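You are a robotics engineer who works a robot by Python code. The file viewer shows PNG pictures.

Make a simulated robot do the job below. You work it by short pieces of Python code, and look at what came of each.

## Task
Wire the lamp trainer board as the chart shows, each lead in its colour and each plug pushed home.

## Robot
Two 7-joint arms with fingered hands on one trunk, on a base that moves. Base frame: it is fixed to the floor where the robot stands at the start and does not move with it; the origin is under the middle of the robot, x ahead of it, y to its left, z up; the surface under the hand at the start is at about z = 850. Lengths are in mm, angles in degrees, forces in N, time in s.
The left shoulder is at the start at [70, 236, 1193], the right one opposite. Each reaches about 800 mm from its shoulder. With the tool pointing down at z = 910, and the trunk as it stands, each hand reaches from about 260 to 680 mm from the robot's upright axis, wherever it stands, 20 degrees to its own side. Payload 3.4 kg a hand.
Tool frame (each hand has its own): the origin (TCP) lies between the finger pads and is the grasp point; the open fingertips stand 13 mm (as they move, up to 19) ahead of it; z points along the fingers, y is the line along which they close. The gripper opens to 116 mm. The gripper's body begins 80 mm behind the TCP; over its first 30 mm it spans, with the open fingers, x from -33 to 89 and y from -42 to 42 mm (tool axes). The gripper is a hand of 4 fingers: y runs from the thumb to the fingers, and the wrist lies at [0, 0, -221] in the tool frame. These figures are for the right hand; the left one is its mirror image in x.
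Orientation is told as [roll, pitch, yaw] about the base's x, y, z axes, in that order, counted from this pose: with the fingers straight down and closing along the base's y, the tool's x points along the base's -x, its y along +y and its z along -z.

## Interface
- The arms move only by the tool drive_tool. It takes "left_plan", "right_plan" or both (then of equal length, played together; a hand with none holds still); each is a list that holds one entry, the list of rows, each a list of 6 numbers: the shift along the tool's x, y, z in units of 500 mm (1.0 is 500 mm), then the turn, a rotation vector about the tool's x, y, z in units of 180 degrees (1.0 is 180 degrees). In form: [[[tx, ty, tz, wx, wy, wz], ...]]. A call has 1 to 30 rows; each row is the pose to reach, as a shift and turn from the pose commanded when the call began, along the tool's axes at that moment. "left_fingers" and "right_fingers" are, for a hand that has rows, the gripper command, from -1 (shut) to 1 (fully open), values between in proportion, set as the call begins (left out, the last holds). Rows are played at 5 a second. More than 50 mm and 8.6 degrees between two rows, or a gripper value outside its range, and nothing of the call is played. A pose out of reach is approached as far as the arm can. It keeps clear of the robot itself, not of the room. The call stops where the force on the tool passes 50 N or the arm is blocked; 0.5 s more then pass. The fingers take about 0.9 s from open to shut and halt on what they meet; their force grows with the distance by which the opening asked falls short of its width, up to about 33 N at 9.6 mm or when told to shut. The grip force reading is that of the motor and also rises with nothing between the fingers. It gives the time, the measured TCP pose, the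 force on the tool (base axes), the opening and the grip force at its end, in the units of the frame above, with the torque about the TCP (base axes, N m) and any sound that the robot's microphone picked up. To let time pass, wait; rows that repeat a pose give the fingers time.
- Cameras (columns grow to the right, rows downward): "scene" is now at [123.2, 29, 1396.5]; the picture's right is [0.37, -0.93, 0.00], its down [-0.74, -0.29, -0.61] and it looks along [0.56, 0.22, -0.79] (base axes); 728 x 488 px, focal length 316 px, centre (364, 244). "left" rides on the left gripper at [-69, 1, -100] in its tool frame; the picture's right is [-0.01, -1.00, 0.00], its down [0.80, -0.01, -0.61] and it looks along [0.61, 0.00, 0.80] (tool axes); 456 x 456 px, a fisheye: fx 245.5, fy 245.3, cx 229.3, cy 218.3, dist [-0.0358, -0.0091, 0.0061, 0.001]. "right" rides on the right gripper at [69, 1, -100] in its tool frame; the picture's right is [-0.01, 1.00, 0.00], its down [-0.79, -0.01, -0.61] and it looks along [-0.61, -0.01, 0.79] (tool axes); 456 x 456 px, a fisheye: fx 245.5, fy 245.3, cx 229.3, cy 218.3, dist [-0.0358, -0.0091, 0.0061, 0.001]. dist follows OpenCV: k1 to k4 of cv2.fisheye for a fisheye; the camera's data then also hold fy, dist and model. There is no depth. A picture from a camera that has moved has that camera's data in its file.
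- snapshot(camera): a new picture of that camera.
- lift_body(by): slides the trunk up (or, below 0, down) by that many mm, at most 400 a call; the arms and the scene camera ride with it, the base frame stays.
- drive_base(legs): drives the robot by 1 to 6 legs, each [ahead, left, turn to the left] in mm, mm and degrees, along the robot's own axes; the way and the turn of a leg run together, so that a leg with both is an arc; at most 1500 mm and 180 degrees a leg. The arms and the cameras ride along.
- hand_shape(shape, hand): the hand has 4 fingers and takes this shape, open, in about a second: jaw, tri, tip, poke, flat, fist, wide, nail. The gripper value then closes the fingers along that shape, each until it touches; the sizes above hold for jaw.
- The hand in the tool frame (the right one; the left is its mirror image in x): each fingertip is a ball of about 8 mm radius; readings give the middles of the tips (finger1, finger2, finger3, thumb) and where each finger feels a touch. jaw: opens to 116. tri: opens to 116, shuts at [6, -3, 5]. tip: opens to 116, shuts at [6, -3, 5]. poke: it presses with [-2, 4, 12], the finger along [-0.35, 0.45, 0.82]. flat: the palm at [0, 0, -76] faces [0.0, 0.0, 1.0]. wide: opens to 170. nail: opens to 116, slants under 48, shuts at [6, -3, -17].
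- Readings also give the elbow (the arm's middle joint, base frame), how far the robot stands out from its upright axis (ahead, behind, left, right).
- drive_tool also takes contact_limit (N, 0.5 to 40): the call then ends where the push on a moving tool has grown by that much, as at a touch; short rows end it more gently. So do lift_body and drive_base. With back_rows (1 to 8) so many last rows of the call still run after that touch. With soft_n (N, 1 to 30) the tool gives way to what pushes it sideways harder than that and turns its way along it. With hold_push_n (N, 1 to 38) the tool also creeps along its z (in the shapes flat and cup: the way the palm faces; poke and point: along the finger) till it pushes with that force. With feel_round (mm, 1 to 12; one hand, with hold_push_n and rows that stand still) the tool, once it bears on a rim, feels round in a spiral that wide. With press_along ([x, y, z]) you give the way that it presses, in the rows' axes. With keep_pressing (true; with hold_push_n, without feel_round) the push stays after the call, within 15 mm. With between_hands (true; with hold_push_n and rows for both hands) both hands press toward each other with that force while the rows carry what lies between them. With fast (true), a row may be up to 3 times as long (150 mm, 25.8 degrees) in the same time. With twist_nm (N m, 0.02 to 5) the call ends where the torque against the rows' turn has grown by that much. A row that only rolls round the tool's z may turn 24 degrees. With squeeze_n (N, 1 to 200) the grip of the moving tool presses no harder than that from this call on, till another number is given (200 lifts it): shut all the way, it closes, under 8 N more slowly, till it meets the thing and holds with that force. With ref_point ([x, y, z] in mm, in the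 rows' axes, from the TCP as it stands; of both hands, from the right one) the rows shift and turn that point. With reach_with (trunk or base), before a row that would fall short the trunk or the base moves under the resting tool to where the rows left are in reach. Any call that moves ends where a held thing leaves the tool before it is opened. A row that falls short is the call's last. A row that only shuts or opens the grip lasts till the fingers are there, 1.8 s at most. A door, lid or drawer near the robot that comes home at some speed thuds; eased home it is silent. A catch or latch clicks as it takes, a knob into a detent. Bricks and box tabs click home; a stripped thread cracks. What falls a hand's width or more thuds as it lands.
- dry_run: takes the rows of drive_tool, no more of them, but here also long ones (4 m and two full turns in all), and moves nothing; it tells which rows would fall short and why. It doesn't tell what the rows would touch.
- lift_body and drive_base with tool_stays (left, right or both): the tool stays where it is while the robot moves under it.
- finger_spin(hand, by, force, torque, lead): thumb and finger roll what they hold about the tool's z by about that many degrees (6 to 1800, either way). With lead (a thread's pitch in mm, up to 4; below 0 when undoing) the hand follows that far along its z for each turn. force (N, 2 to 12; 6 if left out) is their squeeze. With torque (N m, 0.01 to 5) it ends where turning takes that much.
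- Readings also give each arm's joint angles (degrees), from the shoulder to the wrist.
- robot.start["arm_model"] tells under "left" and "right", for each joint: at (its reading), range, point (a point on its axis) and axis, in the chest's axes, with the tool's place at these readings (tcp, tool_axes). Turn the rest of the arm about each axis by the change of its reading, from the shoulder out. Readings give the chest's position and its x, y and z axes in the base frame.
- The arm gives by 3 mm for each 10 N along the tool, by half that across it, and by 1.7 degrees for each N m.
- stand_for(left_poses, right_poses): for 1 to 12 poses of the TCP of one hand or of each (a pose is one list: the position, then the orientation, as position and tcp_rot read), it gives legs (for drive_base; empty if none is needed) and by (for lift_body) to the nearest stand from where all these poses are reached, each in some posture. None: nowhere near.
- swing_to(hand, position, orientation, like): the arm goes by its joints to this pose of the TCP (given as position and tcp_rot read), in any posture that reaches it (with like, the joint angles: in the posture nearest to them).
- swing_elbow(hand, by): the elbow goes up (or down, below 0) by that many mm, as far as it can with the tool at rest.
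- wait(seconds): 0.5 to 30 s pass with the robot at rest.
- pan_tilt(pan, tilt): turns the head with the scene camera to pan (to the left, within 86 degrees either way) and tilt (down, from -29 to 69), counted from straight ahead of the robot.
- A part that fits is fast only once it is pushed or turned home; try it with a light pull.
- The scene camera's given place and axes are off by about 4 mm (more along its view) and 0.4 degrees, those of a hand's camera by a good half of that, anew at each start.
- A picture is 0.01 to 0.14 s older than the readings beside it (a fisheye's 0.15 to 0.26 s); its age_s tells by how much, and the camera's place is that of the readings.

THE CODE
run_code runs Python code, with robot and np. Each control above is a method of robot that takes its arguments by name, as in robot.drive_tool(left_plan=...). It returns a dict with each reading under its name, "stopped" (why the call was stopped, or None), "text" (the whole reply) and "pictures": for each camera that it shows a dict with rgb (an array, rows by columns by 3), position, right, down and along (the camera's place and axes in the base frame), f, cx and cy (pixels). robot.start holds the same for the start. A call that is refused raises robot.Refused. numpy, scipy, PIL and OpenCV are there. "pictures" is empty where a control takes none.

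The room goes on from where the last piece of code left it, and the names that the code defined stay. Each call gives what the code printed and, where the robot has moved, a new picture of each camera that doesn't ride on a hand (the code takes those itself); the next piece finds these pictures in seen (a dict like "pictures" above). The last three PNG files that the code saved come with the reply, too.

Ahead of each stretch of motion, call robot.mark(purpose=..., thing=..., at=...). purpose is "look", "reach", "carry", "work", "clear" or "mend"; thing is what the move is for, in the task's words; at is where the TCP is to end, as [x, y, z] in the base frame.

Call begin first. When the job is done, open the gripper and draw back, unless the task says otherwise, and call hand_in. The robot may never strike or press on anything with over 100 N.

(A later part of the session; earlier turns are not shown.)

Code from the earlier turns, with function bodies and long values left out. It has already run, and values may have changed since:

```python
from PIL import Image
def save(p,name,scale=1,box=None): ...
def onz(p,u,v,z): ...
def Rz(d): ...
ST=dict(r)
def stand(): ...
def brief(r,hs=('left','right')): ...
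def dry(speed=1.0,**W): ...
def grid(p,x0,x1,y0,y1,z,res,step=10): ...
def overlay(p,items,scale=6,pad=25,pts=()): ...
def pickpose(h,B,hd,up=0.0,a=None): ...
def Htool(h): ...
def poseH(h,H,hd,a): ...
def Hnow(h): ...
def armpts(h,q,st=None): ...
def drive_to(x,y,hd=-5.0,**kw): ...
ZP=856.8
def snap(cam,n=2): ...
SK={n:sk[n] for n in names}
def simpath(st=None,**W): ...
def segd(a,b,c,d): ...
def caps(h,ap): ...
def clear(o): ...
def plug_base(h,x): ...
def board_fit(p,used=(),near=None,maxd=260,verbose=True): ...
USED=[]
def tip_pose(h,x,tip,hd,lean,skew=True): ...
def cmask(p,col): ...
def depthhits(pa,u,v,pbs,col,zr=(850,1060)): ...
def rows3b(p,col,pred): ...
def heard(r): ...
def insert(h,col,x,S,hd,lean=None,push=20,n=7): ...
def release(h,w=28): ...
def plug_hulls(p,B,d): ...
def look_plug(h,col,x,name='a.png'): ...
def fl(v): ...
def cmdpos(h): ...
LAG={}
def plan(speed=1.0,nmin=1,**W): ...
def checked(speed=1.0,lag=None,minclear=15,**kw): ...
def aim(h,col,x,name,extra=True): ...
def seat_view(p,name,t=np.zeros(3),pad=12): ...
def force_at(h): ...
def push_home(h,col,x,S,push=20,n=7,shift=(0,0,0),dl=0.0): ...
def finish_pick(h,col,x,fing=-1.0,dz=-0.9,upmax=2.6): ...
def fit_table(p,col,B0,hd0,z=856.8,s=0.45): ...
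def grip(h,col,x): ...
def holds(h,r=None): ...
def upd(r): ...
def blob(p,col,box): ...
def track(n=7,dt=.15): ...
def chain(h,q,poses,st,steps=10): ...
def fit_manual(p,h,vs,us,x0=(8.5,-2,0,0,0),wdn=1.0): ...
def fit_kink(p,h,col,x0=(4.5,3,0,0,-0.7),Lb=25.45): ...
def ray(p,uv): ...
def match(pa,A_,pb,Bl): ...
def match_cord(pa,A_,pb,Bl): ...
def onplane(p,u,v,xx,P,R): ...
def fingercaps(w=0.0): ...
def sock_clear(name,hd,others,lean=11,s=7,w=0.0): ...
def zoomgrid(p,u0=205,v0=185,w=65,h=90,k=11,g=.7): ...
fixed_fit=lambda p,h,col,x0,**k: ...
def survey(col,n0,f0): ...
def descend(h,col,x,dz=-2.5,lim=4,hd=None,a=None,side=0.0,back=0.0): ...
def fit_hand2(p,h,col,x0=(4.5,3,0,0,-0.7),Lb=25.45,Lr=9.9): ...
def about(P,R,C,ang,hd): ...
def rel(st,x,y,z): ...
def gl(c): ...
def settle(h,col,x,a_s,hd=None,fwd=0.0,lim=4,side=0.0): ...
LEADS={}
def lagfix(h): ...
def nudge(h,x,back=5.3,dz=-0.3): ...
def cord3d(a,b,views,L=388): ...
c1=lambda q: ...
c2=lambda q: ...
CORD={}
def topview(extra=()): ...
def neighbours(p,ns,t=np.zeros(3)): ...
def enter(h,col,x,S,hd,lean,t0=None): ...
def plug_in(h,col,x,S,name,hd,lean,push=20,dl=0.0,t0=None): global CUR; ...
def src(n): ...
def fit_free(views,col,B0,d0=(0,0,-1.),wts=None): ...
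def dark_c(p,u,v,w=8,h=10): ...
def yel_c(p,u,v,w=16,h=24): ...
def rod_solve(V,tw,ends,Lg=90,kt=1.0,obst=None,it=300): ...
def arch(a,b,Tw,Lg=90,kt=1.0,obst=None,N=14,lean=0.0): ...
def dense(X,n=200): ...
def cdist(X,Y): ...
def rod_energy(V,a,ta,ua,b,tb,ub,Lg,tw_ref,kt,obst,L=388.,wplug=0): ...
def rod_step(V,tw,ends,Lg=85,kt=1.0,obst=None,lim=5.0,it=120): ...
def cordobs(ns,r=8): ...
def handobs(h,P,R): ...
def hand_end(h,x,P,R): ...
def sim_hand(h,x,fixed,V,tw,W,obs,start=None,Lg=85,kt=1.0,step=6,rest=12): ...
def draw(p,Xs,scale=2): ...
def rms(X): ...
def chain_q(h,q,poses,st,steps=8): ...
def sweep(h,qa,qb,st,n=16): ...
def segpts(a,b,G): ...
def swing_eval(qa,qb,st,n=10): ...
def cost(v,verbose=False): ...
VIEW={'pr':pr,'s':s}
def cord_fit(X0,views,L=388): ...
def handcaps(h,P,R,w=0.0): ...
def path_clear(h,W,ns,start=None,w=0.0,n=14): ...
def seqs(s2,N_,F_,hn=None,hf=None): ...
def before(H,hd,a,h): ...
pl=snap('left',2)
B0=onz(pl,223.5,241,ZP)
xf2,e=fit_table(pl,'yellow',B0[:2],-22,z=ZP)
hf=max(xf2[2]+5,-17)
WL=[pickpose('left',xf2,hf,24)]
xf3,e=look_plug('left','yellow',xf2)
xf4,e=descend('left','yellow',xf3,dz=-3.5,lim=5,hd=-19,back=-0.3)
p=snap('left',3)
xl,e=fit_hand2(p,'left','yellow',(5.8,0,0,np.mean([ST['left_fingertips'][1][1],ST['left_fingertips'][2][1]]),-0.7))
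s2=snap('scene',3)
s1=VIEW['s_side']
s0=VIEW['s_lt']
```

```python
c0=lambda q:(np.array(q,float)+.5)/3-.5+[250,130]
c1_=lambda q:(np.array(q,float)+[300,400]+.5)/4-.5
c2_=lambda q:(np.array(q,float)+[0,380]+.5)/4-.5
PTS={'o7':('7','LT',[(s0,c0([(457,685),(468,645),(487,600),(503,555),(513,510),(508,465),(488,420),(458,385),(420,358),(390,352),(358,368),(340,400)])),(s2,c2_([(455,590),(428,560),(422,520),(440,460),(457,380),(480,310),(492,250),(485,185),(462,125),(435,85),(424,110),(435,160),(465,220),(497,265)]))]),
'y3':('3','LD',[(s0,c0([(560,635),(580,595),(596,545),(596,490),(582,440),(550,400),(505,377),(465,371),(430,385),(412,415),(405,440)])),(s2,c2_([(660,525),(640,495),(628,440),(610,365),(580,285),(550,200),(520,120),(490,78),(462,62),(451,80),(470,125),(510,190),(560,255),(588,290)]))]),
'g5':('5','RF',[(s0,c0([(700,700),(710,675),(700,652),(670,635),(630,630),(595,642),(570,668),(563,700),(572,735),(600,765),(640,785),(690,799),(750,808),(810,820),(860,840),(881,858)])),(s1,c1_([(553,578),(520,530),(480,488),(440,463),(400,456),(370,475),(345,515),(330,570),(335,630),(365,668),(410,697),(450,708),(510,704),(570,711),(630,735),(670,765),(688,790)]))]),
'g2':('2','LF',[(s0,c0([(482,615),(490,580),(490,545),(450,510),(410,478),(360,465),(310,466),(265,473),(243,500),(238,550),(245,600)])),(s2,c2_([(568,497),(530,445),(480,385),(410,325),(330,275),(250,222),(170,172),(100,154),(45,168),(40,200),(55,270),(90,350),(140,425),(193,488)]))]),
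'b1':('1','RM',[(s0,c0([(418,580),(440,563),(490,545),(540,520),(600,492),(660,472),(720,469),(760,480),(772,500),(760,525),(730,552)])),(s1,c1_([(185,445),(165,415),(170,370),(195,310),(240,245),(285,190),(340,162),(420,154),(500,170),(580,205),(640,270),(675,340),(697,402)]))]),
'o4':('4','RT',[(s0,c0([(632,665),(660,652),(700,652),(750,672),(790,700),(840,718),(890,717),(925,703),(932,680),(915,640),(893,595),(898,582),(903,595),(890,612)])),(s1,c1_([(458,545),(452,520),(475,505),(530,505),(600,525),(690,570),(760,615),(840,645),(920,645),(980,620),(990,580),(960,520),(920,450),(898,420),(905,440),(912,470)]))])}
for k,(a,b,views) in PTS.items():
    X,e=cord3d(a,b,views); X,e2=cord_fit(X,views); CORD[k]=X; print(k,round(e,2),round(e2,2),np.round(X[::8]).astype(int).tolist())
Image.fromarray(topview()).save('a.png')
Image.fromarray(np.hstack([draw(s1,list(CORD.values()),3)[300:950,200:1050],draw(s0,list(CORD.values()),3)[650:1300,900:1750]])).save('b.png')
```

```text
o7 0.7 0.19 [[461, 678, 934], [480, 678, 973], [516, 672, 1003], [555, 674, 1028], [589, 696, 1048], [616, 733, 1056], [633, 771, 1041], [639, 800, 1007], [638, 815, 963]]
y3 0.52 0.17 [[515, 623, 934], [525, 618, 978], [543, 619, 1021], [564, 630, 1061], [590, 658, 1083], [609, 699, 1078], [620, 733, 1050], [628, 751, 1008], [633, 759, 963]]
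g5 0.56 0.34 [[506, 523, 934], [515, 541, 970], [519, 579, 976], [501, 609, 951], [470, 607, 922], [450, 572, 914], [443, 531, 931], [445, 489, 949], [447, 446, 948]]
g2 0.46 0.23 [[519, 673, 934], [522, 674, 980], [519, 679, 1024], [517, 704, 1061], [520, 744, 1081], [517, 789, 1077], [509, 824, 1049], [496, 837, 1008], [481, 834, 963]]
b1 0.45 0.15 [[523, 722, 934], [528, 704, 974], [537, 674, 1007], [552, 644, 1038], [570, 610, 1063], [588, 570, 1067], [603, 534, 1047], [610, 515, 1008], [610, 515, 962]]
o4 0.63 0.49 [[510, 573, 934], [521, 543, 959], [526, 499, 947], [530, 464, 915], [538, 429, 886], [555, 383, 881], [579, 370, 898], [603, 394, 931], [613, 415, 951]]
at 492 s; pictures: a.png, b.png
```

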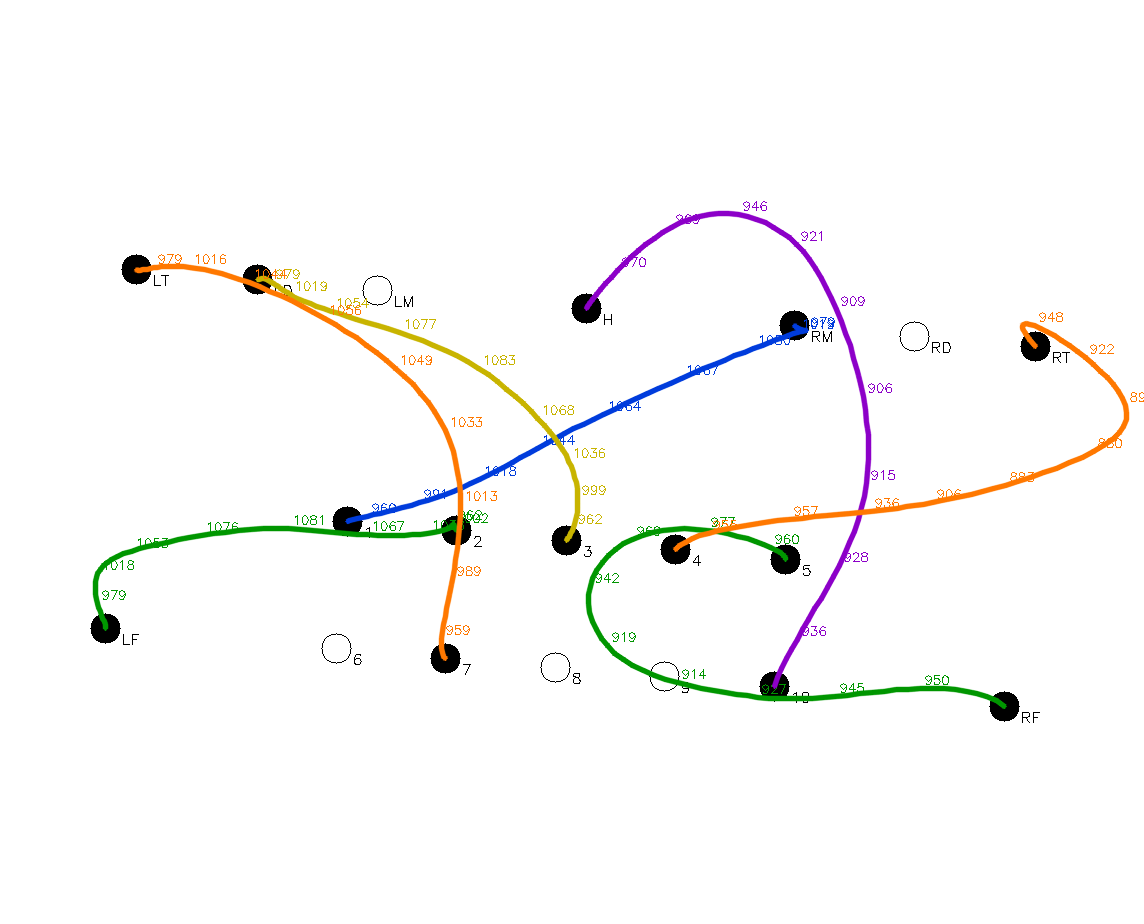

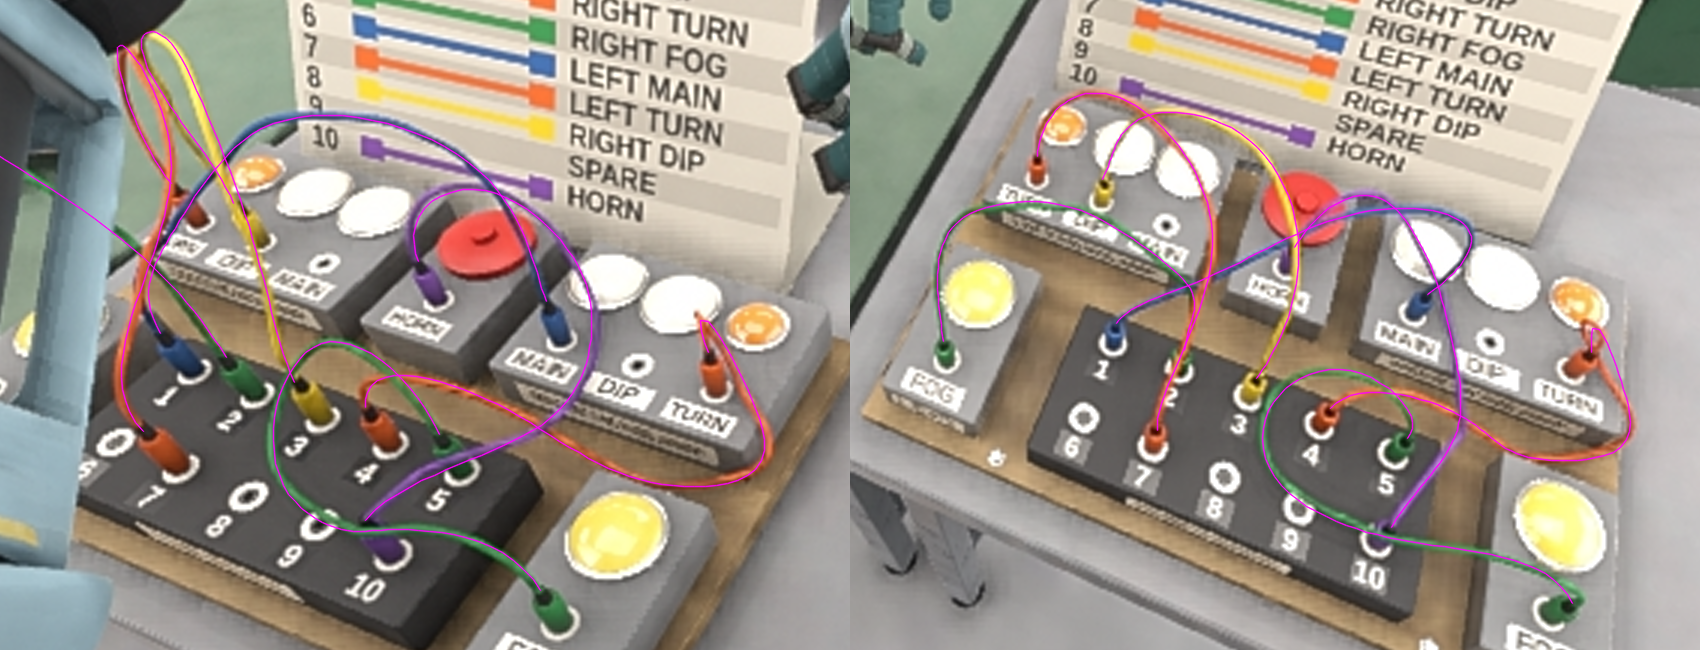

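```python
def pts_of(k): return dense(CORD[k],120)
def pose_clear(h,P,R,w=0.0,skip=()):
    C=handcaps(h,P,R,w); o={}
    for k in CORD:
        if k not in skip: o[k]=min(segpts(a,b,pts_of(k))-r_-2.3 for a,b,r_ in C)
    for n in USED:
        if n not in skip: o[n]=min(min(segd(a,b,SK[n],SK[n]+[0,0,21])-7.3,segd(a,b,SK[n],SK[n]+[0,0,33])-3.5)-r_ for a,b,r_ in C)
    return sorted([(round(v),k) for k,v in o.items()])[:3]
for n,hs in (('8',range(165,260,15)),('RD',range(150,211,15)),('6',range(90,181,15)),('LM',range(255,376,15))):
    for hd in hs:
        P,R=poseH('right',SK[n]+[0,0,919.5-900],hd,-14); print(n,hd,pose_clear('right',P,R),pose_clear('right',P,R,7))
```

```text
8 165 [(0, 'o7'), (7, 'g5'), (9, '7')] [(-3, 'o7'), (4, 'g5'), (5, '7')]
8 180 [(4, 'g5'), (8, 'o7'), (12, '7')] [(0, 'g5'), (7, 'o7'), (8, '7')]
8 195 [(1, 'g5'), (18, '7'), (18, 'o7')] [(-3, 'g5'), (14, '7'), (16, 'o7')]
8 210 [(-1, 'g5'), (23, '7'), (25, 'o7')] [(-6, 'g5'), (20, '7'), (23, 'o7')]
8 225 [(-2, 'g5'), (28, '10'), (28, '7')] [(-8, 'g5'), (25, '10'), (25, '7')]
8 240 [(-4, 'g5'), (24, 'y3'), (27, '3')] [(-10, 'g5'), (23, '3'), (23, 'y3')]
8 255 [(-9, 'g5'), (14, 'y3'), (16, '4')] [(-8, 'g5'), (11, '4'), (12, 'o4')]
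RD 150 [(-6, 'p10'), (0, 'b1'), (12, 'RM')] [(-1, 'b1'), (0, 'p10'), (10, 'RM')]
RD 165 [(-3, 'b1'), (-2, 'p10'), (12, 'RM')] [(-6, 'b1'), (-5, 'p10'), (9, 'RM')]
RD 180 [(3, 'b1'), (4, 'o4'), (4, 'p10')] [(-5, 'p10'), (1, 'b1'), (2, 'o4')]
RD 195 [(-3, 'o4'), (10, 'p10'), (12, 'RT')] [(-6, 'o4'), (3, 'p10'), (10, 'RT')]
RD 210 [(0, 'o4'), (4, 'RT'), (12, 'p10')] [(-1, 'o4'), (2, 'RT'), (7, 'p10')]
6 90 [(9, 'g2'), (14, 'b1'), (17, '1')] [(9, 'g2'), (11, 'b1'), (15, '1')]
6 105 [(23, 'b1'), (24, '1'), (30, 'g2')] [(21, '1'), (22, 'b1'), (30, 'g2')]
6 120 [(29, '7'), (30, '1'), (32, 'b1')] [(27, '1'), (27, '7'), (30, 'b1')]
6 135 [(25, '7'), (27, 'o7'), (35, '1')] [(22, '7'), (26, 'o7'), (31, 'LF')]
6 150 [(19, 'o7'), (20, '7'), (39, '1')] [(16, '7'), (18, 'o7'), (37, '1')]
6 165 [(9, 'o7'), (14, '7'), (42, '1')] [(9, 'o7'), (10, '7'), (42, '1')]
6 180 [(0, 'o7'), (9, '7'), (43, '1')] [(-2, 'o7'), (6, '7'), (44, '1')]
LM 255 [(-13, 'y3'), (-1, 'o7'), (21, 'b1')] [(-13, 'y3'), (-1, 'o7'), (21, 'b1')]
LM 270 [(2, 'y3'), (9, 'o7'), (14, 'p10')] [(2, 'y3'), (9, 'o7'), (14, 'p10')]
LM 285 [(13, 'p10'), (14, 'y3'), (18, 'o7')] [(13, 'p10'), (14, 'y3'), (18, 'o7')]
LM 300 [(24, 'H'), (24, 'y3'), (25, 'p10')] [(22, 'H'), (22, 'p10'), (24, 'y3')]
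LM 315 [(26, 'H'), (26, 'p10'), (28, 'y3')] [(21, 'H'), (21, 'p10'), (27, 'LD')]
LM 330 [(18, 'y3'), (24, 'LD'), (35, 'H')] [(17, 'y3'), (21, 'LD'), (30, 'H')]
LM 345 [(7, 'y3'), (17, 'LD'), (33, 'o7')] [(6, 'y3'), (14, 'LD'), (33, 'o7')]
LM 360 [(-1, 'y3'), (13, 'LD'), (25, 'o7')] [(-4, 'y3'), (10, 'LD'), (25, 'o7')]
LM 375 [(-2, 'y3'), (12, 'LD'), (16, 'o7')] [(-4, 'y3'), (10, 'LD'), (16, 'o7')]
at 492 s; pictures: none, as the robot has not moved
```

```python
st=stand(); qr0=np.array(ST['right_joint angles'],float); ql0=np.array(ST['left_joint angles'],float)
def at_stand(s2,H,hd,a,h):
    "pose now (present stand) that becomes H at stand s2"
    v=Rz(-s2[2])@np.array([H[0]-s2[0],H[1]-s2[1],0]); return poseH(h,rel(st,v[0],v[1],H[2]+st[3]-s2[3]),hd+st[2]-s2[2],a)
for s2 in ((40,560,-4,1135),(0,560,-4,1135),(60,500,-4,1135),(80,540,-4,1250),(50,540,-4,1250),(90,540,-4,1330),(90,480,-4,1280)):
    TL=[poseH('left',(790,60,960),5,60),poseH('left',(680,170,1010),70,25),at_stand(s2,(480,640,1120),150,0,'left')]
    TR=[at_stand(s2,(590,440,1110),186,-5,'right')]
    a=chain_q('left',ql0,TL,st); b=chain_q('right',qr0,TR,st)
    a2=chain_q('left',a[0],[poseH('left',(450,632,1000),186,-14),poseH('left',(457,628,919),186,-14)],s2); b2=chain_q('right',b[0],[poseH('right',(607,464,919),186,-14)],s2)
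    print(s2,np.round(TL[-1][0]),np.round(TR[-1][0]))
    for z in (a,a2,b,b2): print('   ',np.round(z[0]),'max err %.1f min margin %.0f end err %.1f'%z[1:])
    print('    elbows',np.round(armpts('left',a2[0],s2)[2][3]),np.round(armpts('right',b2[0],s2)[2][3]))
```

```text
(40, 560, -4, 1135) [ 579.  269. 1123.] [ 685.   57. 1112.]
    [ 127.   36.  -96.   99.  122. -101.  -52.] max err 0.0 min margin 4 end err 0.0
    [ 103.   38. -103.  128.   82.  -82.   10.] max err 0.0 min margin 16 end err 0.0
    [117.  19. -94.  68. 109. -99. -50.] max err 0.0 min margin 10 end err 0.0
    [ 96.  24. -98.  87.  84. -77. -36.] max err 0.0 min margin 19 end err 0.0
    elbows [ 366.  921. 1182.] [ 350.  215. 1157.]
(0, 560, -4, 1135) [ 619.  269. 1123.] [ 725.   57. 1112.]
    [ 125.   32.  -98.   89.  119. -101.  -58.] max err 0.0 min margin 4 end err 0.0
    [ 101.   38. -101.  120.   81.  -82.    3.] max err 0.0 min margin 17 end err 0.0
    [ 114.   10.  -95.   51.  106. -101.  -59.] max err 0.0 min margin 12 end err 0.0
    [ 93.  18. -96.  73.  84. -77. -44.] max err 0.0 min margin 18 end err 0.0
    elbows [ 329.  917. 1175.] [ 319.  240. 1149.]
(60, 500, -4, 1135) [ 559.  329. 1123.] [ 665.  117. 1112.]
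    [ 130.   49.  -97.  108.  122. -103.  -55.] max err 0.0 min margin 4 end err 0.0
    [ 101.   54. -101.  139.   79.  -85.    5.] max err 0.0 min margin 5 end err 0.0
    [117.  12. -93.  68. 110. -99. -43.] max err 0.0 min margin 10 end err 0.0
    [ 97.  16. -99.  86.  85. -77. -29.] max err 0.0 min margin 20 end err 0.0
    elbows [ 344.  921. 1165.] [ 382.  194. 1163.]
(80, 540, -4, 1250) [ 539.  289. 1008.] [645.  77. 997.]
    [116.  48. -99. 122. 111. -90. -43.] max err 0.0 min margin 4 end err 0.0
    [  80.   42. -106.  132.   55.  -82.   16.] max err 0.0 min margin 5 end err 0.0
    [106.  26. -96.  91. 101. -88. -36.] max err 0.0 min margin 9 end err 0.0
    [  81.   23. -100.   92.   69.  -70.  -26.] max err 0.0 min margin 30 end err 0.0
    elbows [ 397.  917. 1204.] [ 389.  199. 1206.]
(50, 540, -4, 1250) [ 569.  289. 1008.] [675.  77. 997.]
    [ 115.   45. -100.  115.  109.  -90.  -48.] max err 0.0 min margin 4 end err 0.0
    [  79.   42. -104.  127.   57.  -81.   10.] max err 0.0 min margin 10 end err 0.0
    [105.  22. -96.  82. 100. -89. -41.] max err 0.0 min margin 10 end err 0.0
    [ 81.  20. -98.  83.  70. -70. -32.] max err 0.0 min margin 29 end err 0.0
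    elbows [ 367.  917. 1204.] [ 363.  213. 1203.]
(90, 540, -4, 1330) [529. 289. 928.] [635.  77. 917.]
    [ 106.   49. -103.  127.   98.  -83.  -39.] max err 0.0 min margin 4 end err 0.0
    [  60.   41. -103.  124.   39.  -81.   13.] max err 0.0 min margin 8 end err 0.0
    [ 97.  28. -98.  96.  92. -82. -32.] max err 0.0 min margin 8 end err 0.0
    [ 69.  21. -99.  86.  58. -66. -27.] max err 0.0 min margin 35 end err 0.0
    elbows [ 382.  914. 1215.] [ 387.  208. 1233.]
(90, 480, -4, 1280) [529. 349. 978.] [635. 137. 967.]
    [ 113.   62. -101.  130.  105.  -90.  -49.] max err 0.0 min margin 4 end err 0.0
    [ 59.  58. -93. 137.  42. -83.   3.] max err 11.2 min margin 1 end err 0.0
    [103.  17. -96.  88.  98. -85. -29.] max err 0.0 min margin 9 end err 0.0
    [  78.   12. -101.   84.   66.  -70.  -22.] max err 0.0 min margin 32 end err 0.0
    elbows [ 337.  916. 1191.] [ 409.  191. 1216.]
at 492 s; pictures: none, as the robot has not moved
```

```python
def arm_cords(o):
    Gk=np.vstack([pts_of(k) for k in CORD]); 
    for h,v in o.items():
        print(h,'arm to cords',[round(min(min(segpts(a,b,Gk)-r_ for a,b,r_ in caps(h,x[3])),segpts(x[3][2][1],x[3][2][3],Gk)-60,np.linalg.norm(Gk-x[3][2][3],axis=1).min()-75)) for x in v[::2]])
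def chords(speed=1.0,**W):
    pl_,n=plan(speed,**W)
    g=lambda h:[a+A_@Htool(h) for a,A_ in zip(*pl_[h])] if h in pl_ else [Hnow(h)]*n
    print('chord',np.round(np.linalg.norm(np.array(g('left'))-np.array(g('right')),axis=1)[::2]))
tgt=(40,560,-4.3,st[3]); H=Hnow('left')
WL=[poseH('left',H+[-12,4,35],-17,70),poseH('left',(785,85,975),10,52),poseH('left',(680,190,1070),70,22),at_stand(tgt,(470,640,1125),150,0,'left')]
WR=[poseH('right',(520,-40,985),185,-5),poseH('right',(570,-10,1070),186,-5),at_stand(tgt,(570,425,1115),186,-5,'right')]
LAG.update({'right':6}); o=simpath(left=WL,right=WR); clear(o); arm_cords(o); chords(left=WL,right=WR); dry(left=WL,right=WR); LAG.clear()
```

```text
left max err 0.0 min margin 1 end q [ 129.   37.  -97.  101.  124. -100.  -51.] elbow [ 440.  539. 1280.]
right max err 0.0 min margin 5 end q [ 118.   24.  -95.   75.  110. -100.  -48.] elbow [ 434. -160. 1257.]
clearance [116. 101.  91.  90.  96.  95.  91.  85.  67.  44.  21.   3.  -1.   7.  19.  29.  42.  56.  71.  87.  99. 110. 121. 130. 134.]
left arm to cords [133, 164, 189, 192, 195, 197, 198, 197, 193, 191, 189, 187, 184]
right arm to cords [373, 373, 373, 377, 388, 380, 369, 366, 366, 366, 366, 366, 366]
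chord [356. 329. 315. 298. 255. 197. 155. 158. 174. 192. 210. 227. 237.]
25 every row is in reach
left fingertips at the last pose, as now bent (base frame): [[550.0, 276.0, 1124.0], [580.0, 252.0, 1124.0], [591.0, 272.0, 1124.0], [555.0, 283.0, 1125.0]]
right fingertips at the last pose, as now bent (base frame): [[646.0, 48.0, 1114.0], [683.0, 59.0, 1116.0], [685.0, 37.0, 1116.0], [648.0, 40.0, 1115.0]]
at 492 s; pictures: scene
```

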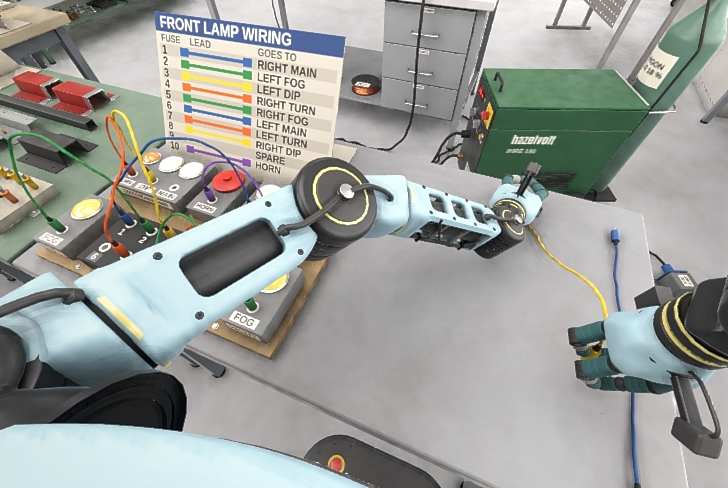

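```python
WR=[poseH('right',(505,-55,1010),185,-5),poseH('right',(545,-55,1085),186,-5),at_stand(tgt,(560,420,1115),186,-5,'right')]
o=simpath(left=WL,right=WR); clear(o); chords(left=WL,right=WR); dry(left=WL,right=WR)
```

```text
left max err 0.0 min margin 1 end q [ 129.   37.  -97.  101.  124. -100.  -51.] elbow [ 440.  539. 1280.]
right max err 0.0 min margin 5 end q [119.  26. -95.  79. 111. -99. -47.] elbow [ 428. -170. 1259.]
clearance [117. 103.  94.  89.  86.  86.  87.  91.  96. 103. 111. 120. 129. 135. 133. 131. 129. 129. 130. 129. 129. 130. 132. 134. 135.]
chord [357. 332. 317. 304. 292. 283. 275. 261. 249. 240. 236. 236. 238.]
25 every row is in reach
left fingertips at the last pose, as now bent (base frame): [[550.0, 276.0, 1124.0], [580.0, 252.0, 1124.0], [591.0, 272.0, 1124.0], [555.0, 283.0, 1125.0]]
right fingertips at the last pose, as now bent (base frame): [[636.0, 43.0, 1114.0], [673.0, 54.0, 1116.0], [675.0, 32.0, 1116.0], [638.0, 35.0, 1115.0]]
at 492 s; pictures: scene
```

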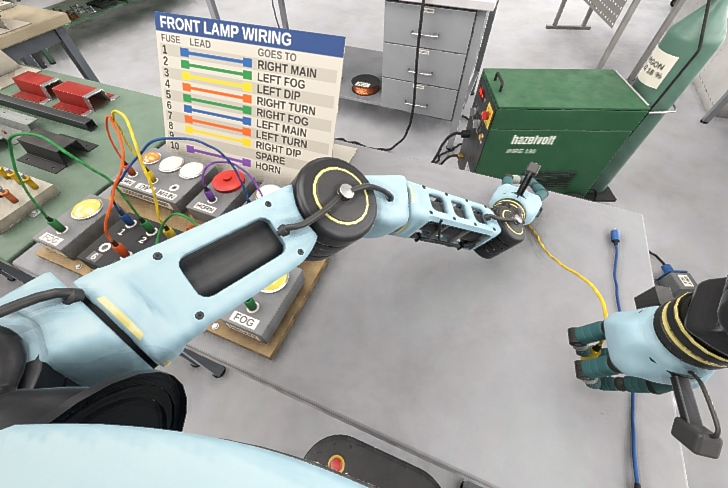

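```python
robot.mark(purpose="carry",thing="yellow lead: to fuse 8 and RIGHT DIP",at=fl(poseH('left',(457,628,940),186,-14)[0]))
r=checked(left=WL,right=WR,speed=0.9); holds('left'); holds('right')
s=snap('scene',2); save(s,'s.png',2)
pl=snap('left',3); pr=snap('right',3)
xl,e=fit_hand2(pl,'left','yellow',xl); print(xl,e); xr,e=fit_hand2(pr,'right','yellow',(5.8,0,-1,0.3,-1)); print(xr,e)
Image.fromarray(np.hstack([overlay(pl,[plug_base('left',xl)],pad=10),overlay(pr,[plug_base('right',xr)],pad=10)])).save('a.png')
Image.fromarray(np.hstack([pl['rgb'],pr['rgb']])).resize((1596,798),Image.LANCZOS).save('b.png')
```

```text
left [569.4, 272.3, 1129.1] [0.2, 0.2, 150.0] F [0.4, 1.1, 0.6] w 1.9 g 33.1 q [135.0, 36.0, -104.0, 101.0, 128.0, -96.0, -53.0]
right [655.5, 40.5, 1118.9] [-0.1, -5.0, 6.1] F [0.1, -0.1, -0.6] w 3.5 g 32.9 q [128.0, 25.0, -107.0, 80.0, 120.0, -93.0, -49.0]
t 499.0 stopped None chest [160.8, 183.3, 1134.4] ['left_touch: [-, [18.5, 6.6, 3.9], [18.8, -6.5, 4.0], -]', 'right_touch: [-, [-19.0, 6.7, 4.1], [-18.4, -7.1, 3.2], -]', "left joints allow a turn about the tool's z of: [130.0, -250.0]", "right joints allow a turn about the tool's z of: [240.0, -120.0]"]
left holds: half gap 6.5, offset -0.4
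right holds: half gap 6.9, offset -0.3
[ 5.5  -0.8  -1.5  -0.54 -0.7 ] [ 0.   -0.03  0.15 12.  ]
[ 6.72  2.49 -1.45  0.44 -1.  ] [ 0.01 -0.02  0.11 12.  ]
at 499 s; pictures: scene, s.png, a.png, b.png
```

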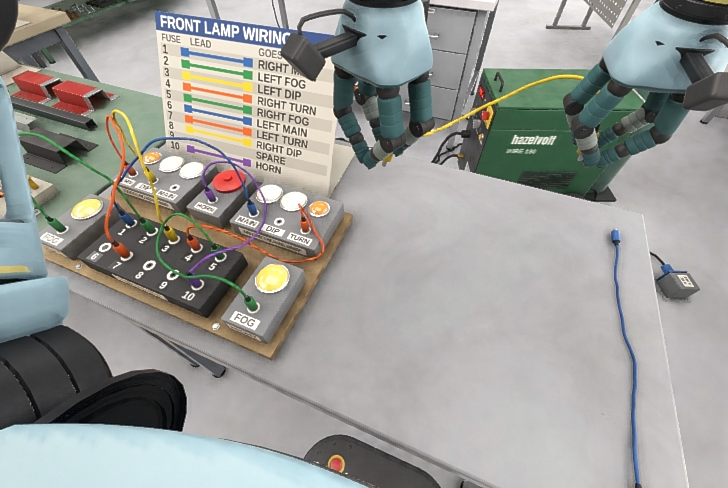

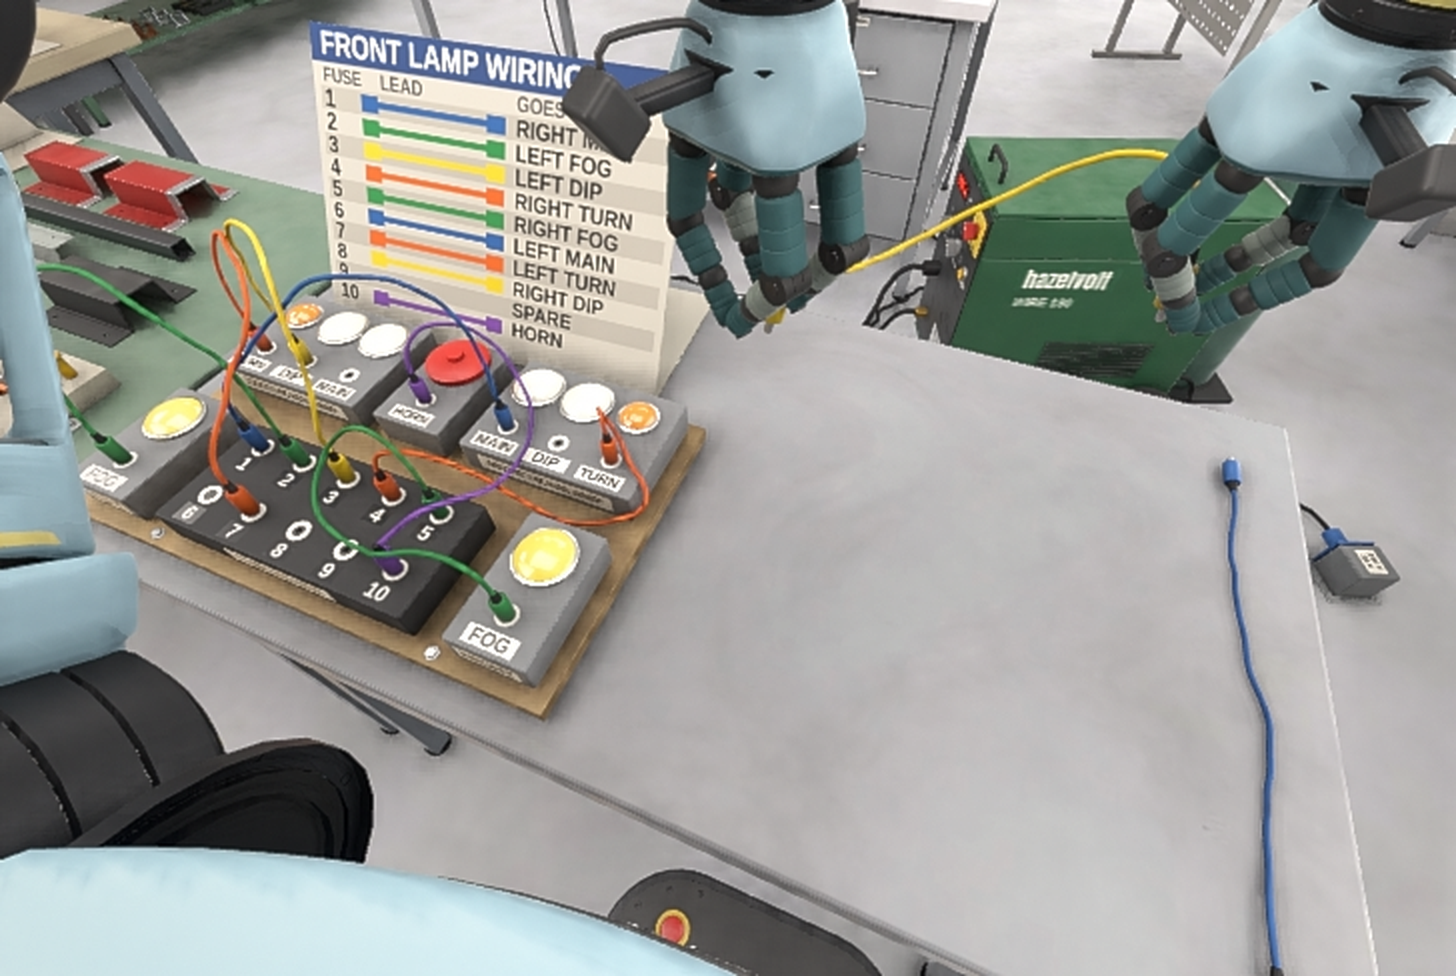

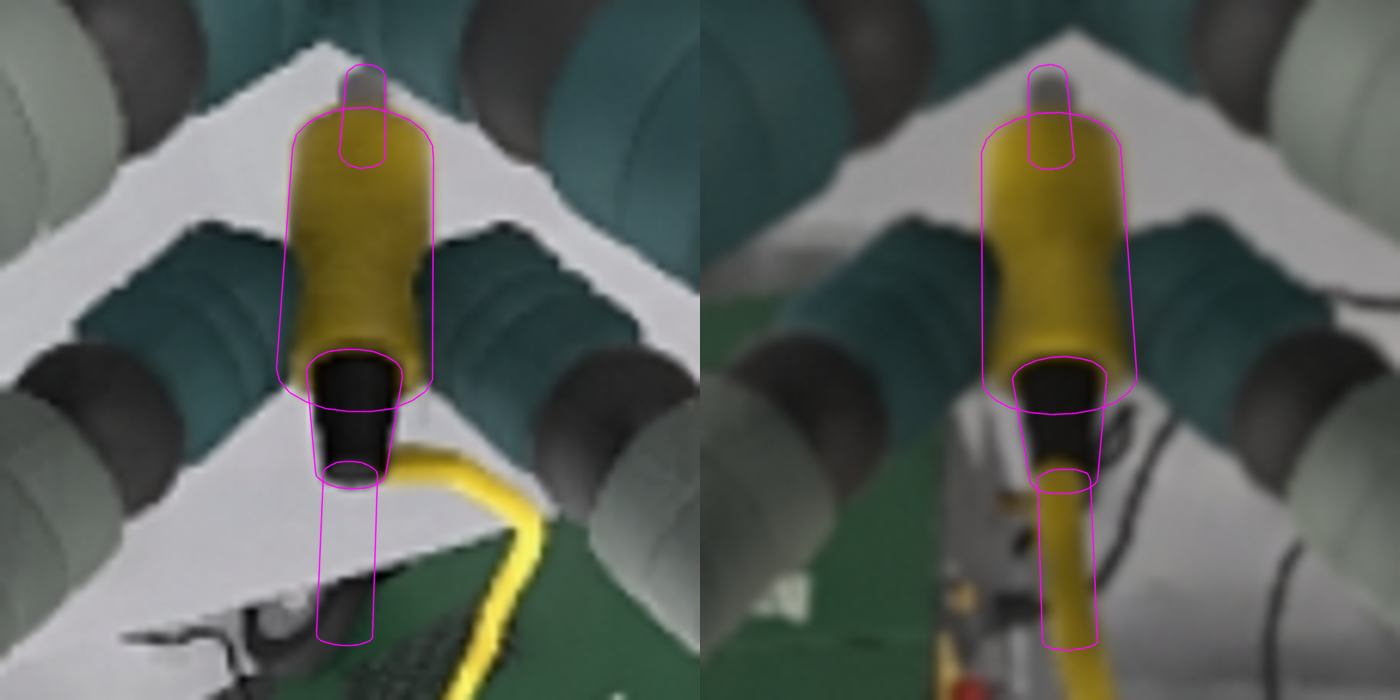

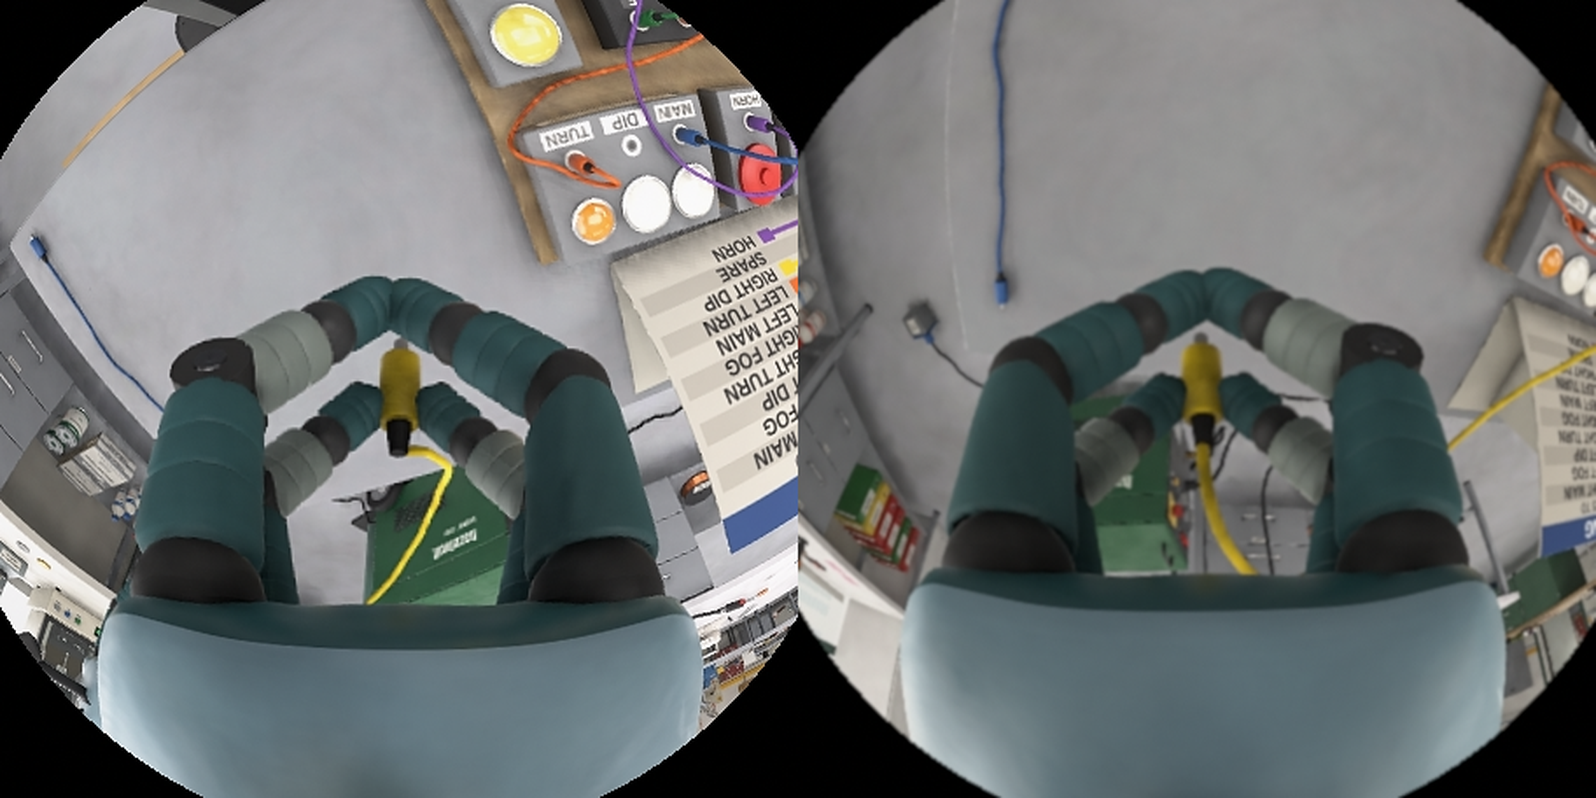

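```python
VIEW['s_side3']=s
xb_n,e1=fit_table(pl,'blue',LEADS['B2'][0][:2],175,z=ZP); xb_f,e2=fit_table(pr,'blue',LEADS['B2'][1][:2],-6,z=ZP); xb_f2,e3=fit_table(s,'blue',LEADS['B2'][1][:2],-6,z=ZP); print(xb_n,e1,xb_f,e2,xb_f2,e3)
r=drive_to(*tgt[:3]); brief(r); holds('left'); holds('right')
s=snap('scene',2); save(s,'s.png',2)
pl=snap('left',3); pr=snap('right',3)
Image.fromarray(np.hstack([pl['rgb'],pr['rgb']])).resize((1596,798),Image.LANCZOS).save('b.png')
```

```text
[ 375.24 -113.57  176.73] 0.08868148697013752 [ 780.79 -150.27   -4.63] 0.11571028750556005 [ 780.03 -149.64   -5.33] 0.15357840823109037
stand [  45.6  573.1   -4.9 1134. ] None
left [461.2, 656.7, 1127.8] [0.1, 0.2, 149.3] F [0.3, -0.7, 0.1] w 1.9 g 33.1 q [135.0, 36.0, -104.0, 101.0, 128.0, -96.0, -53.0]
right [544.0, 425.0, 1119.3] [0.1, -5.0, 5.5] F [-1.4, 0.1, 0.1] w 3.5 g 33.8 q [128.0, 25.0, -107.0, 80.0, 120.0, -93.0, -49.0]
t 501.8 stopped None chest [51.1, 573.1, 1134.0] ['left_touch: [-, [18.6, 7.4, 4.4], [17.1, -7.1, 4.0], -]', 'right_touch: [-, [-18.9, 6.6, 3.6], [-18.0, -6.7, 3.8], -]']
left holds: half gap 7.2, offset -1.1
right holds: half gap 6.7, offset -0.6
at 502 s; pictures: scene, s.png, b.png
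```

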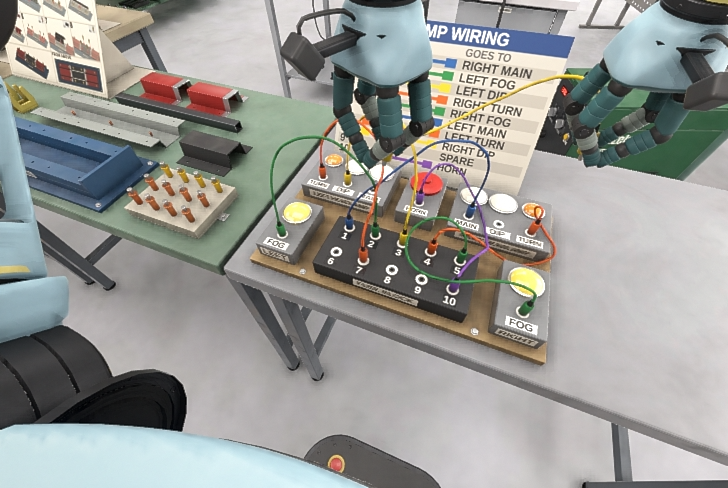

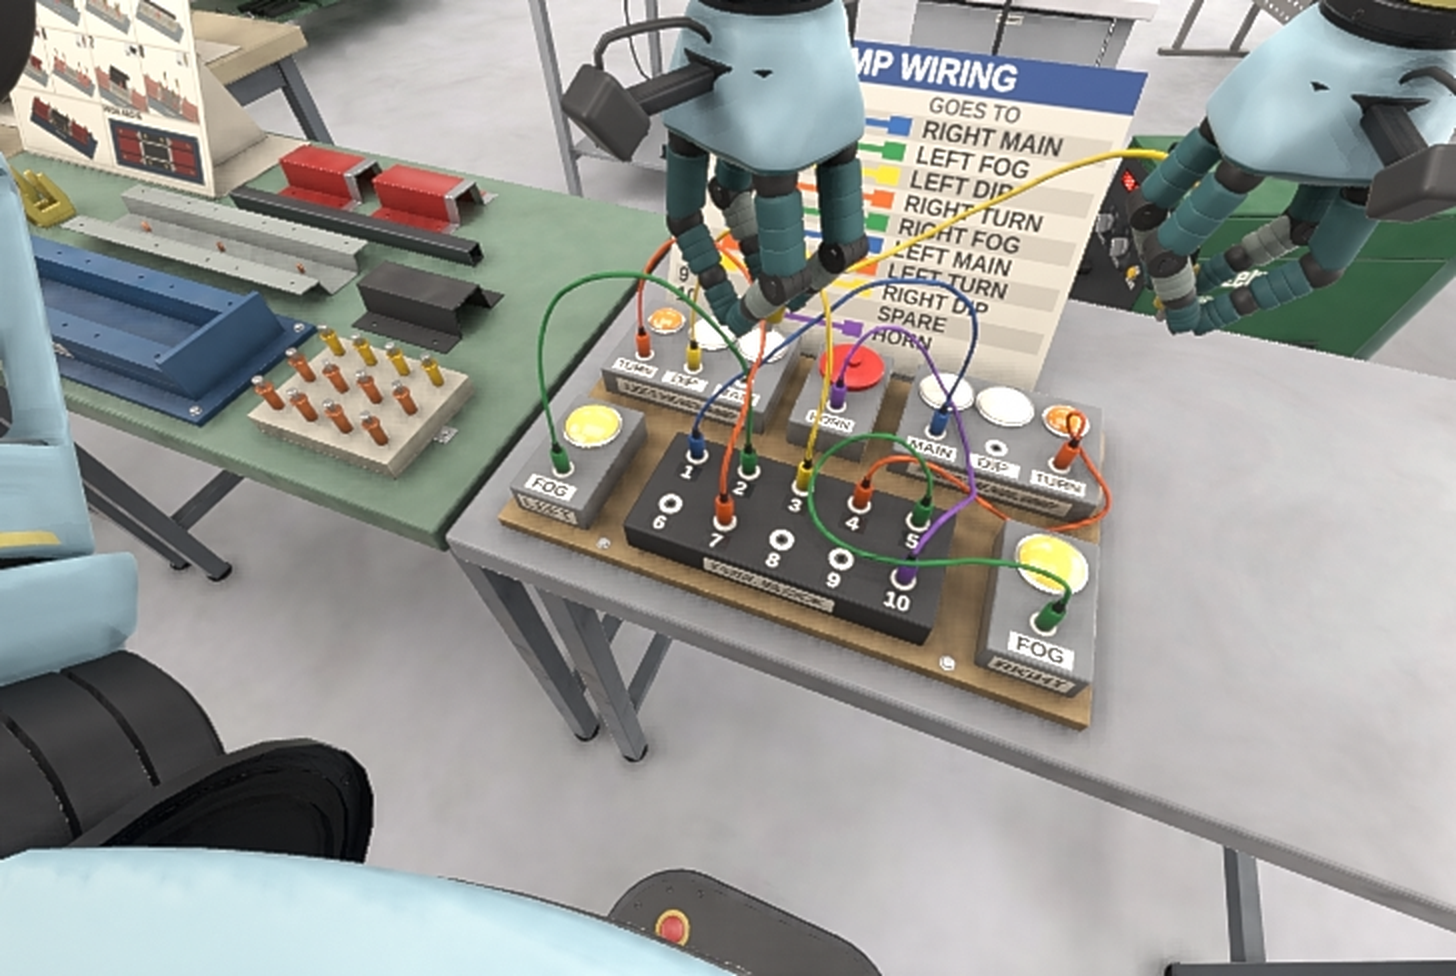

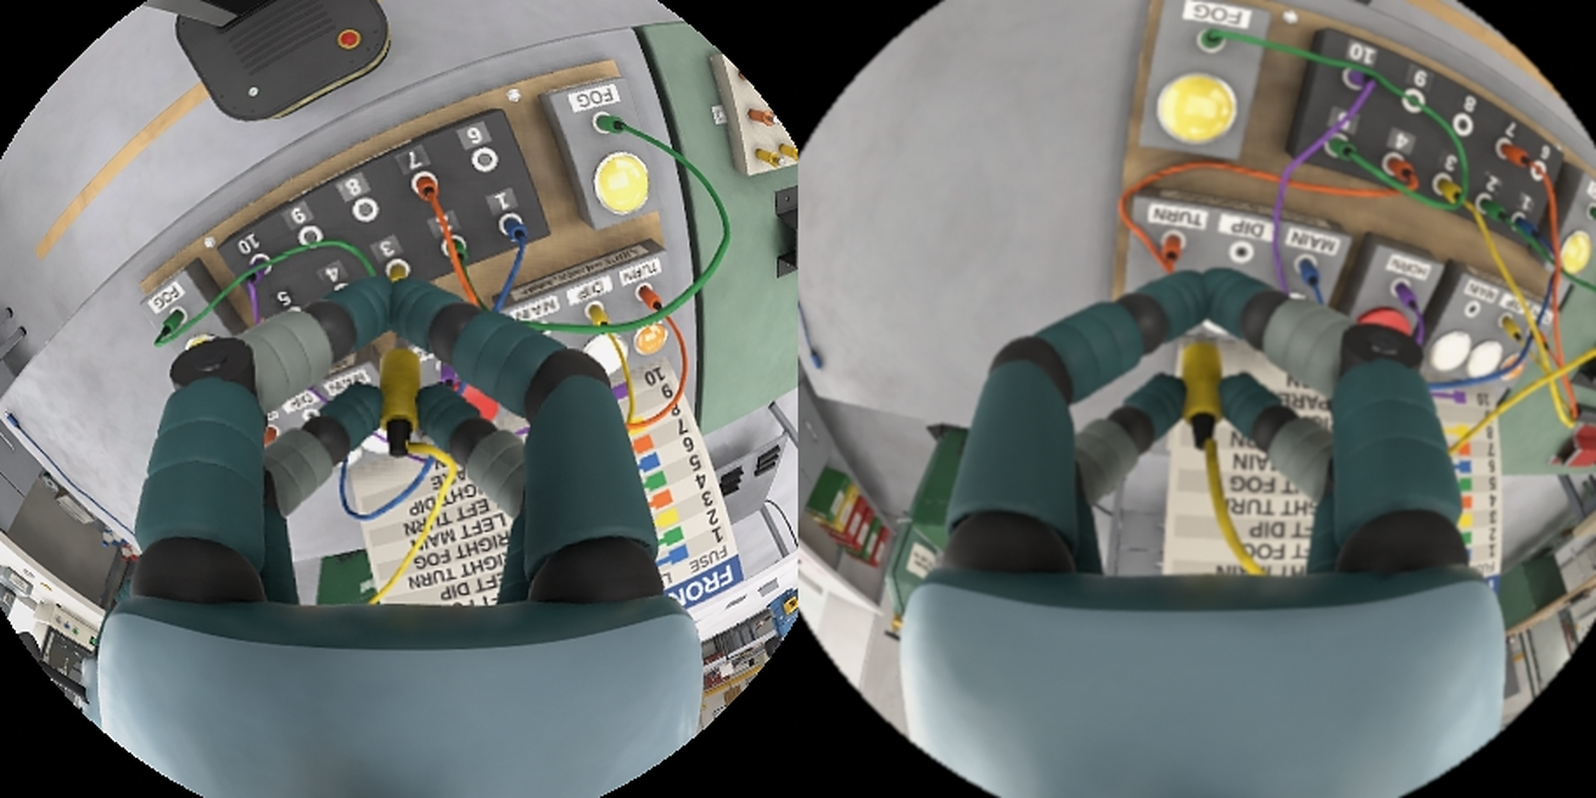

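```python
xl,e=fit_hand2(pl,'left','yellow',xl); print(xl,e); xr,e=fit_hand2(pr,'right','yellow',xr); print(xr,e)
tl,_=board_fit(pl,USED,maxd=420); tr,_=board_fit(pr,USED,maxd=420)
leanL=14; S8=SK['8']+tl
WL=[poseH('left',(447,632,1025),183,-10),tip_pose('left',xl,S8+[-3,2,36],187,leanL),tip_pose('left',xl,S8+[0,0,12],187,leanL)]
WR=[poseH('right',(575,420,1065),186,-8)]
o=simpath(left=WL,right=WR); clear(o); chords(left=WL,right=WR); dry(left=WL,right=WR)
_=path_clear('left',WL,['o7','g2','y3','g5']); _=path_clear('right',WR,['b1','o4'],n=6)
```

```text
[ 5.49 -0.66 -0.88 -0.72 -0.7 ] [-0.02  0.11 -0.61 12.  ]
[ 6.62  2.08 -0.48  0.58 -1.  ] [ 0.01 -0.06  0.34 12.  ]
board shift [0.77 0.97 0.01] [('6', 0.87, [-0.0, -0.0]), ('8', 0.89, [-0.0, -0.0])]
board shift [0.11 1.   0.19] [('8', 0.92, [-0.1, 0.0]), ('9', 0.81, [-0.1, 0.0]), ('RD', 0.86, [0.0, -0.1])]
left max err 0.0 min margin 16 end q [ 116.   35. -109.  128.   90.  -76.   13.] elbow [ 368.  918. 1230.]
right max err 0.0 min margin 21 end q [116.  30. -98.  86. 107. -91. -46.] elbow [ 314.  199. 1241.]
clearance [136. 137. 137. 138. 139. 142. 144. 146.]
chord [238. 241. 249. 264.]
8 every row is in reach
left fingertips at the last pose, as now bent (base frame): [[423.0, 618.0, 933.0], [460.0, 617.0, 942.0], [457.0, 640.0, 942.0], [423.0, 627.0, 934.0]]
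right fingertips at the last pose, as now bent (base frame): [[537.0, 422.0, 1061.0], [574.0, 432.0, 1065.0], [576.0, 410.0, 1065.0], [539.0, 413.0, 1062.0]]
o7 [110, 112, 110, 107, 102, 95, 87, 78, 69, 60, 48, 37, 27, 19]
g2 [75, 77, 78, 78, 77, 75, 72, 70, 69, 69, 68, 66, 65, 60]
y3 [96, 100, 102, 103, 102, 100, 97, 92, 86, 80, 71, 60, 52, 45]
g5 [156, 154, 149, 143, 135, 126, 116, 105, 94, 82, 67, 49, 31, 13]
b1 [114, 109, 104, 98, 92, 86]
o4 [162, 152, 141, 131, 120, 110]
at 502 s; pictures: scene
```

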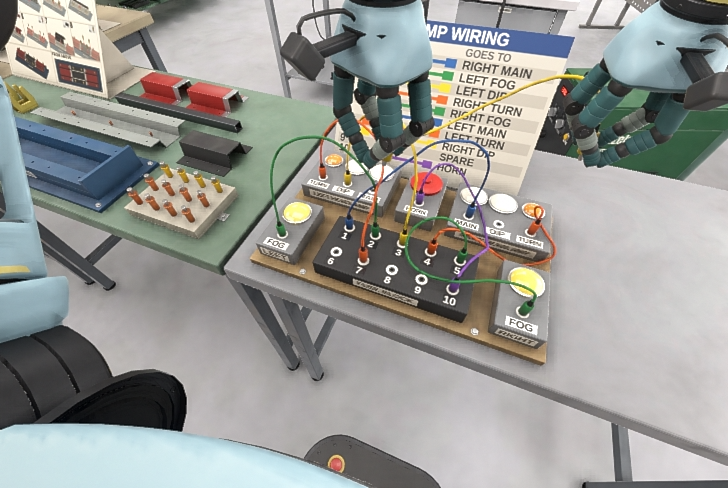

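```python
WR=[poseH('right',(562,398,1068),186,-8)]
r=checked(left=WL,right=WR,speed=0.5); holds('left'); holds('right')
xl,S=aim('left','yellow',xl,'8')
s=snap('scene',2); save(s,'s.png',3,(260,100,640,400))
```

```text
left [439.6, 624.6, 940.8] [0.9, 13.8, -172.7] F [0.1, -0.3, -0.9] w 1.9 g 32.7 q [132.0, 28.0, -124.0, 128.0, 100.0, -62.0, 12.0]
right [541.3, 396.7, 1069.2] [0.0, -7.8, 5.9] F [0.5, -0.7, -0.2] w 3.5 g 32.6 q [125.0, 34.0, -109.0, 92.0, 113.0, -86.0, -48.0]
t 505.4 stopped None chest [49.6, 573.8, 1134.3] ['left_touch: [-, [19.0, 6.9, 3.6], [19.2, -6.7, 4.2], -]', 'right_touch: [-, [-19.1, 6.9, 4.2], [-18.1, -7.6, 4.0], -]', "left joints allow a turn about the tool's z of: [180.0, -180.0]", "right joints allow a turn about the tool's z of: [230.0, -120.0]"]
left holds: half gap 6.8, offset 0.1
right holds: half gap 7.2, offset -0.4
board shift [ 0.79  2.14 -0.08] [('6', 0.88, [0.0, 0.1]), ('9', 0.87, [-0.1, -0.1])]
[ 5.68 -0.08 -0.6  -0.42 -0.7 ] [-0.01  0.07 -0.39 12.  ] tip-socket [ 0.28 -1.63 12.55] axis [-0.054, -0.011, -0.998]
at 505 s; pictures: scene, a.png, h.png, s.png
```

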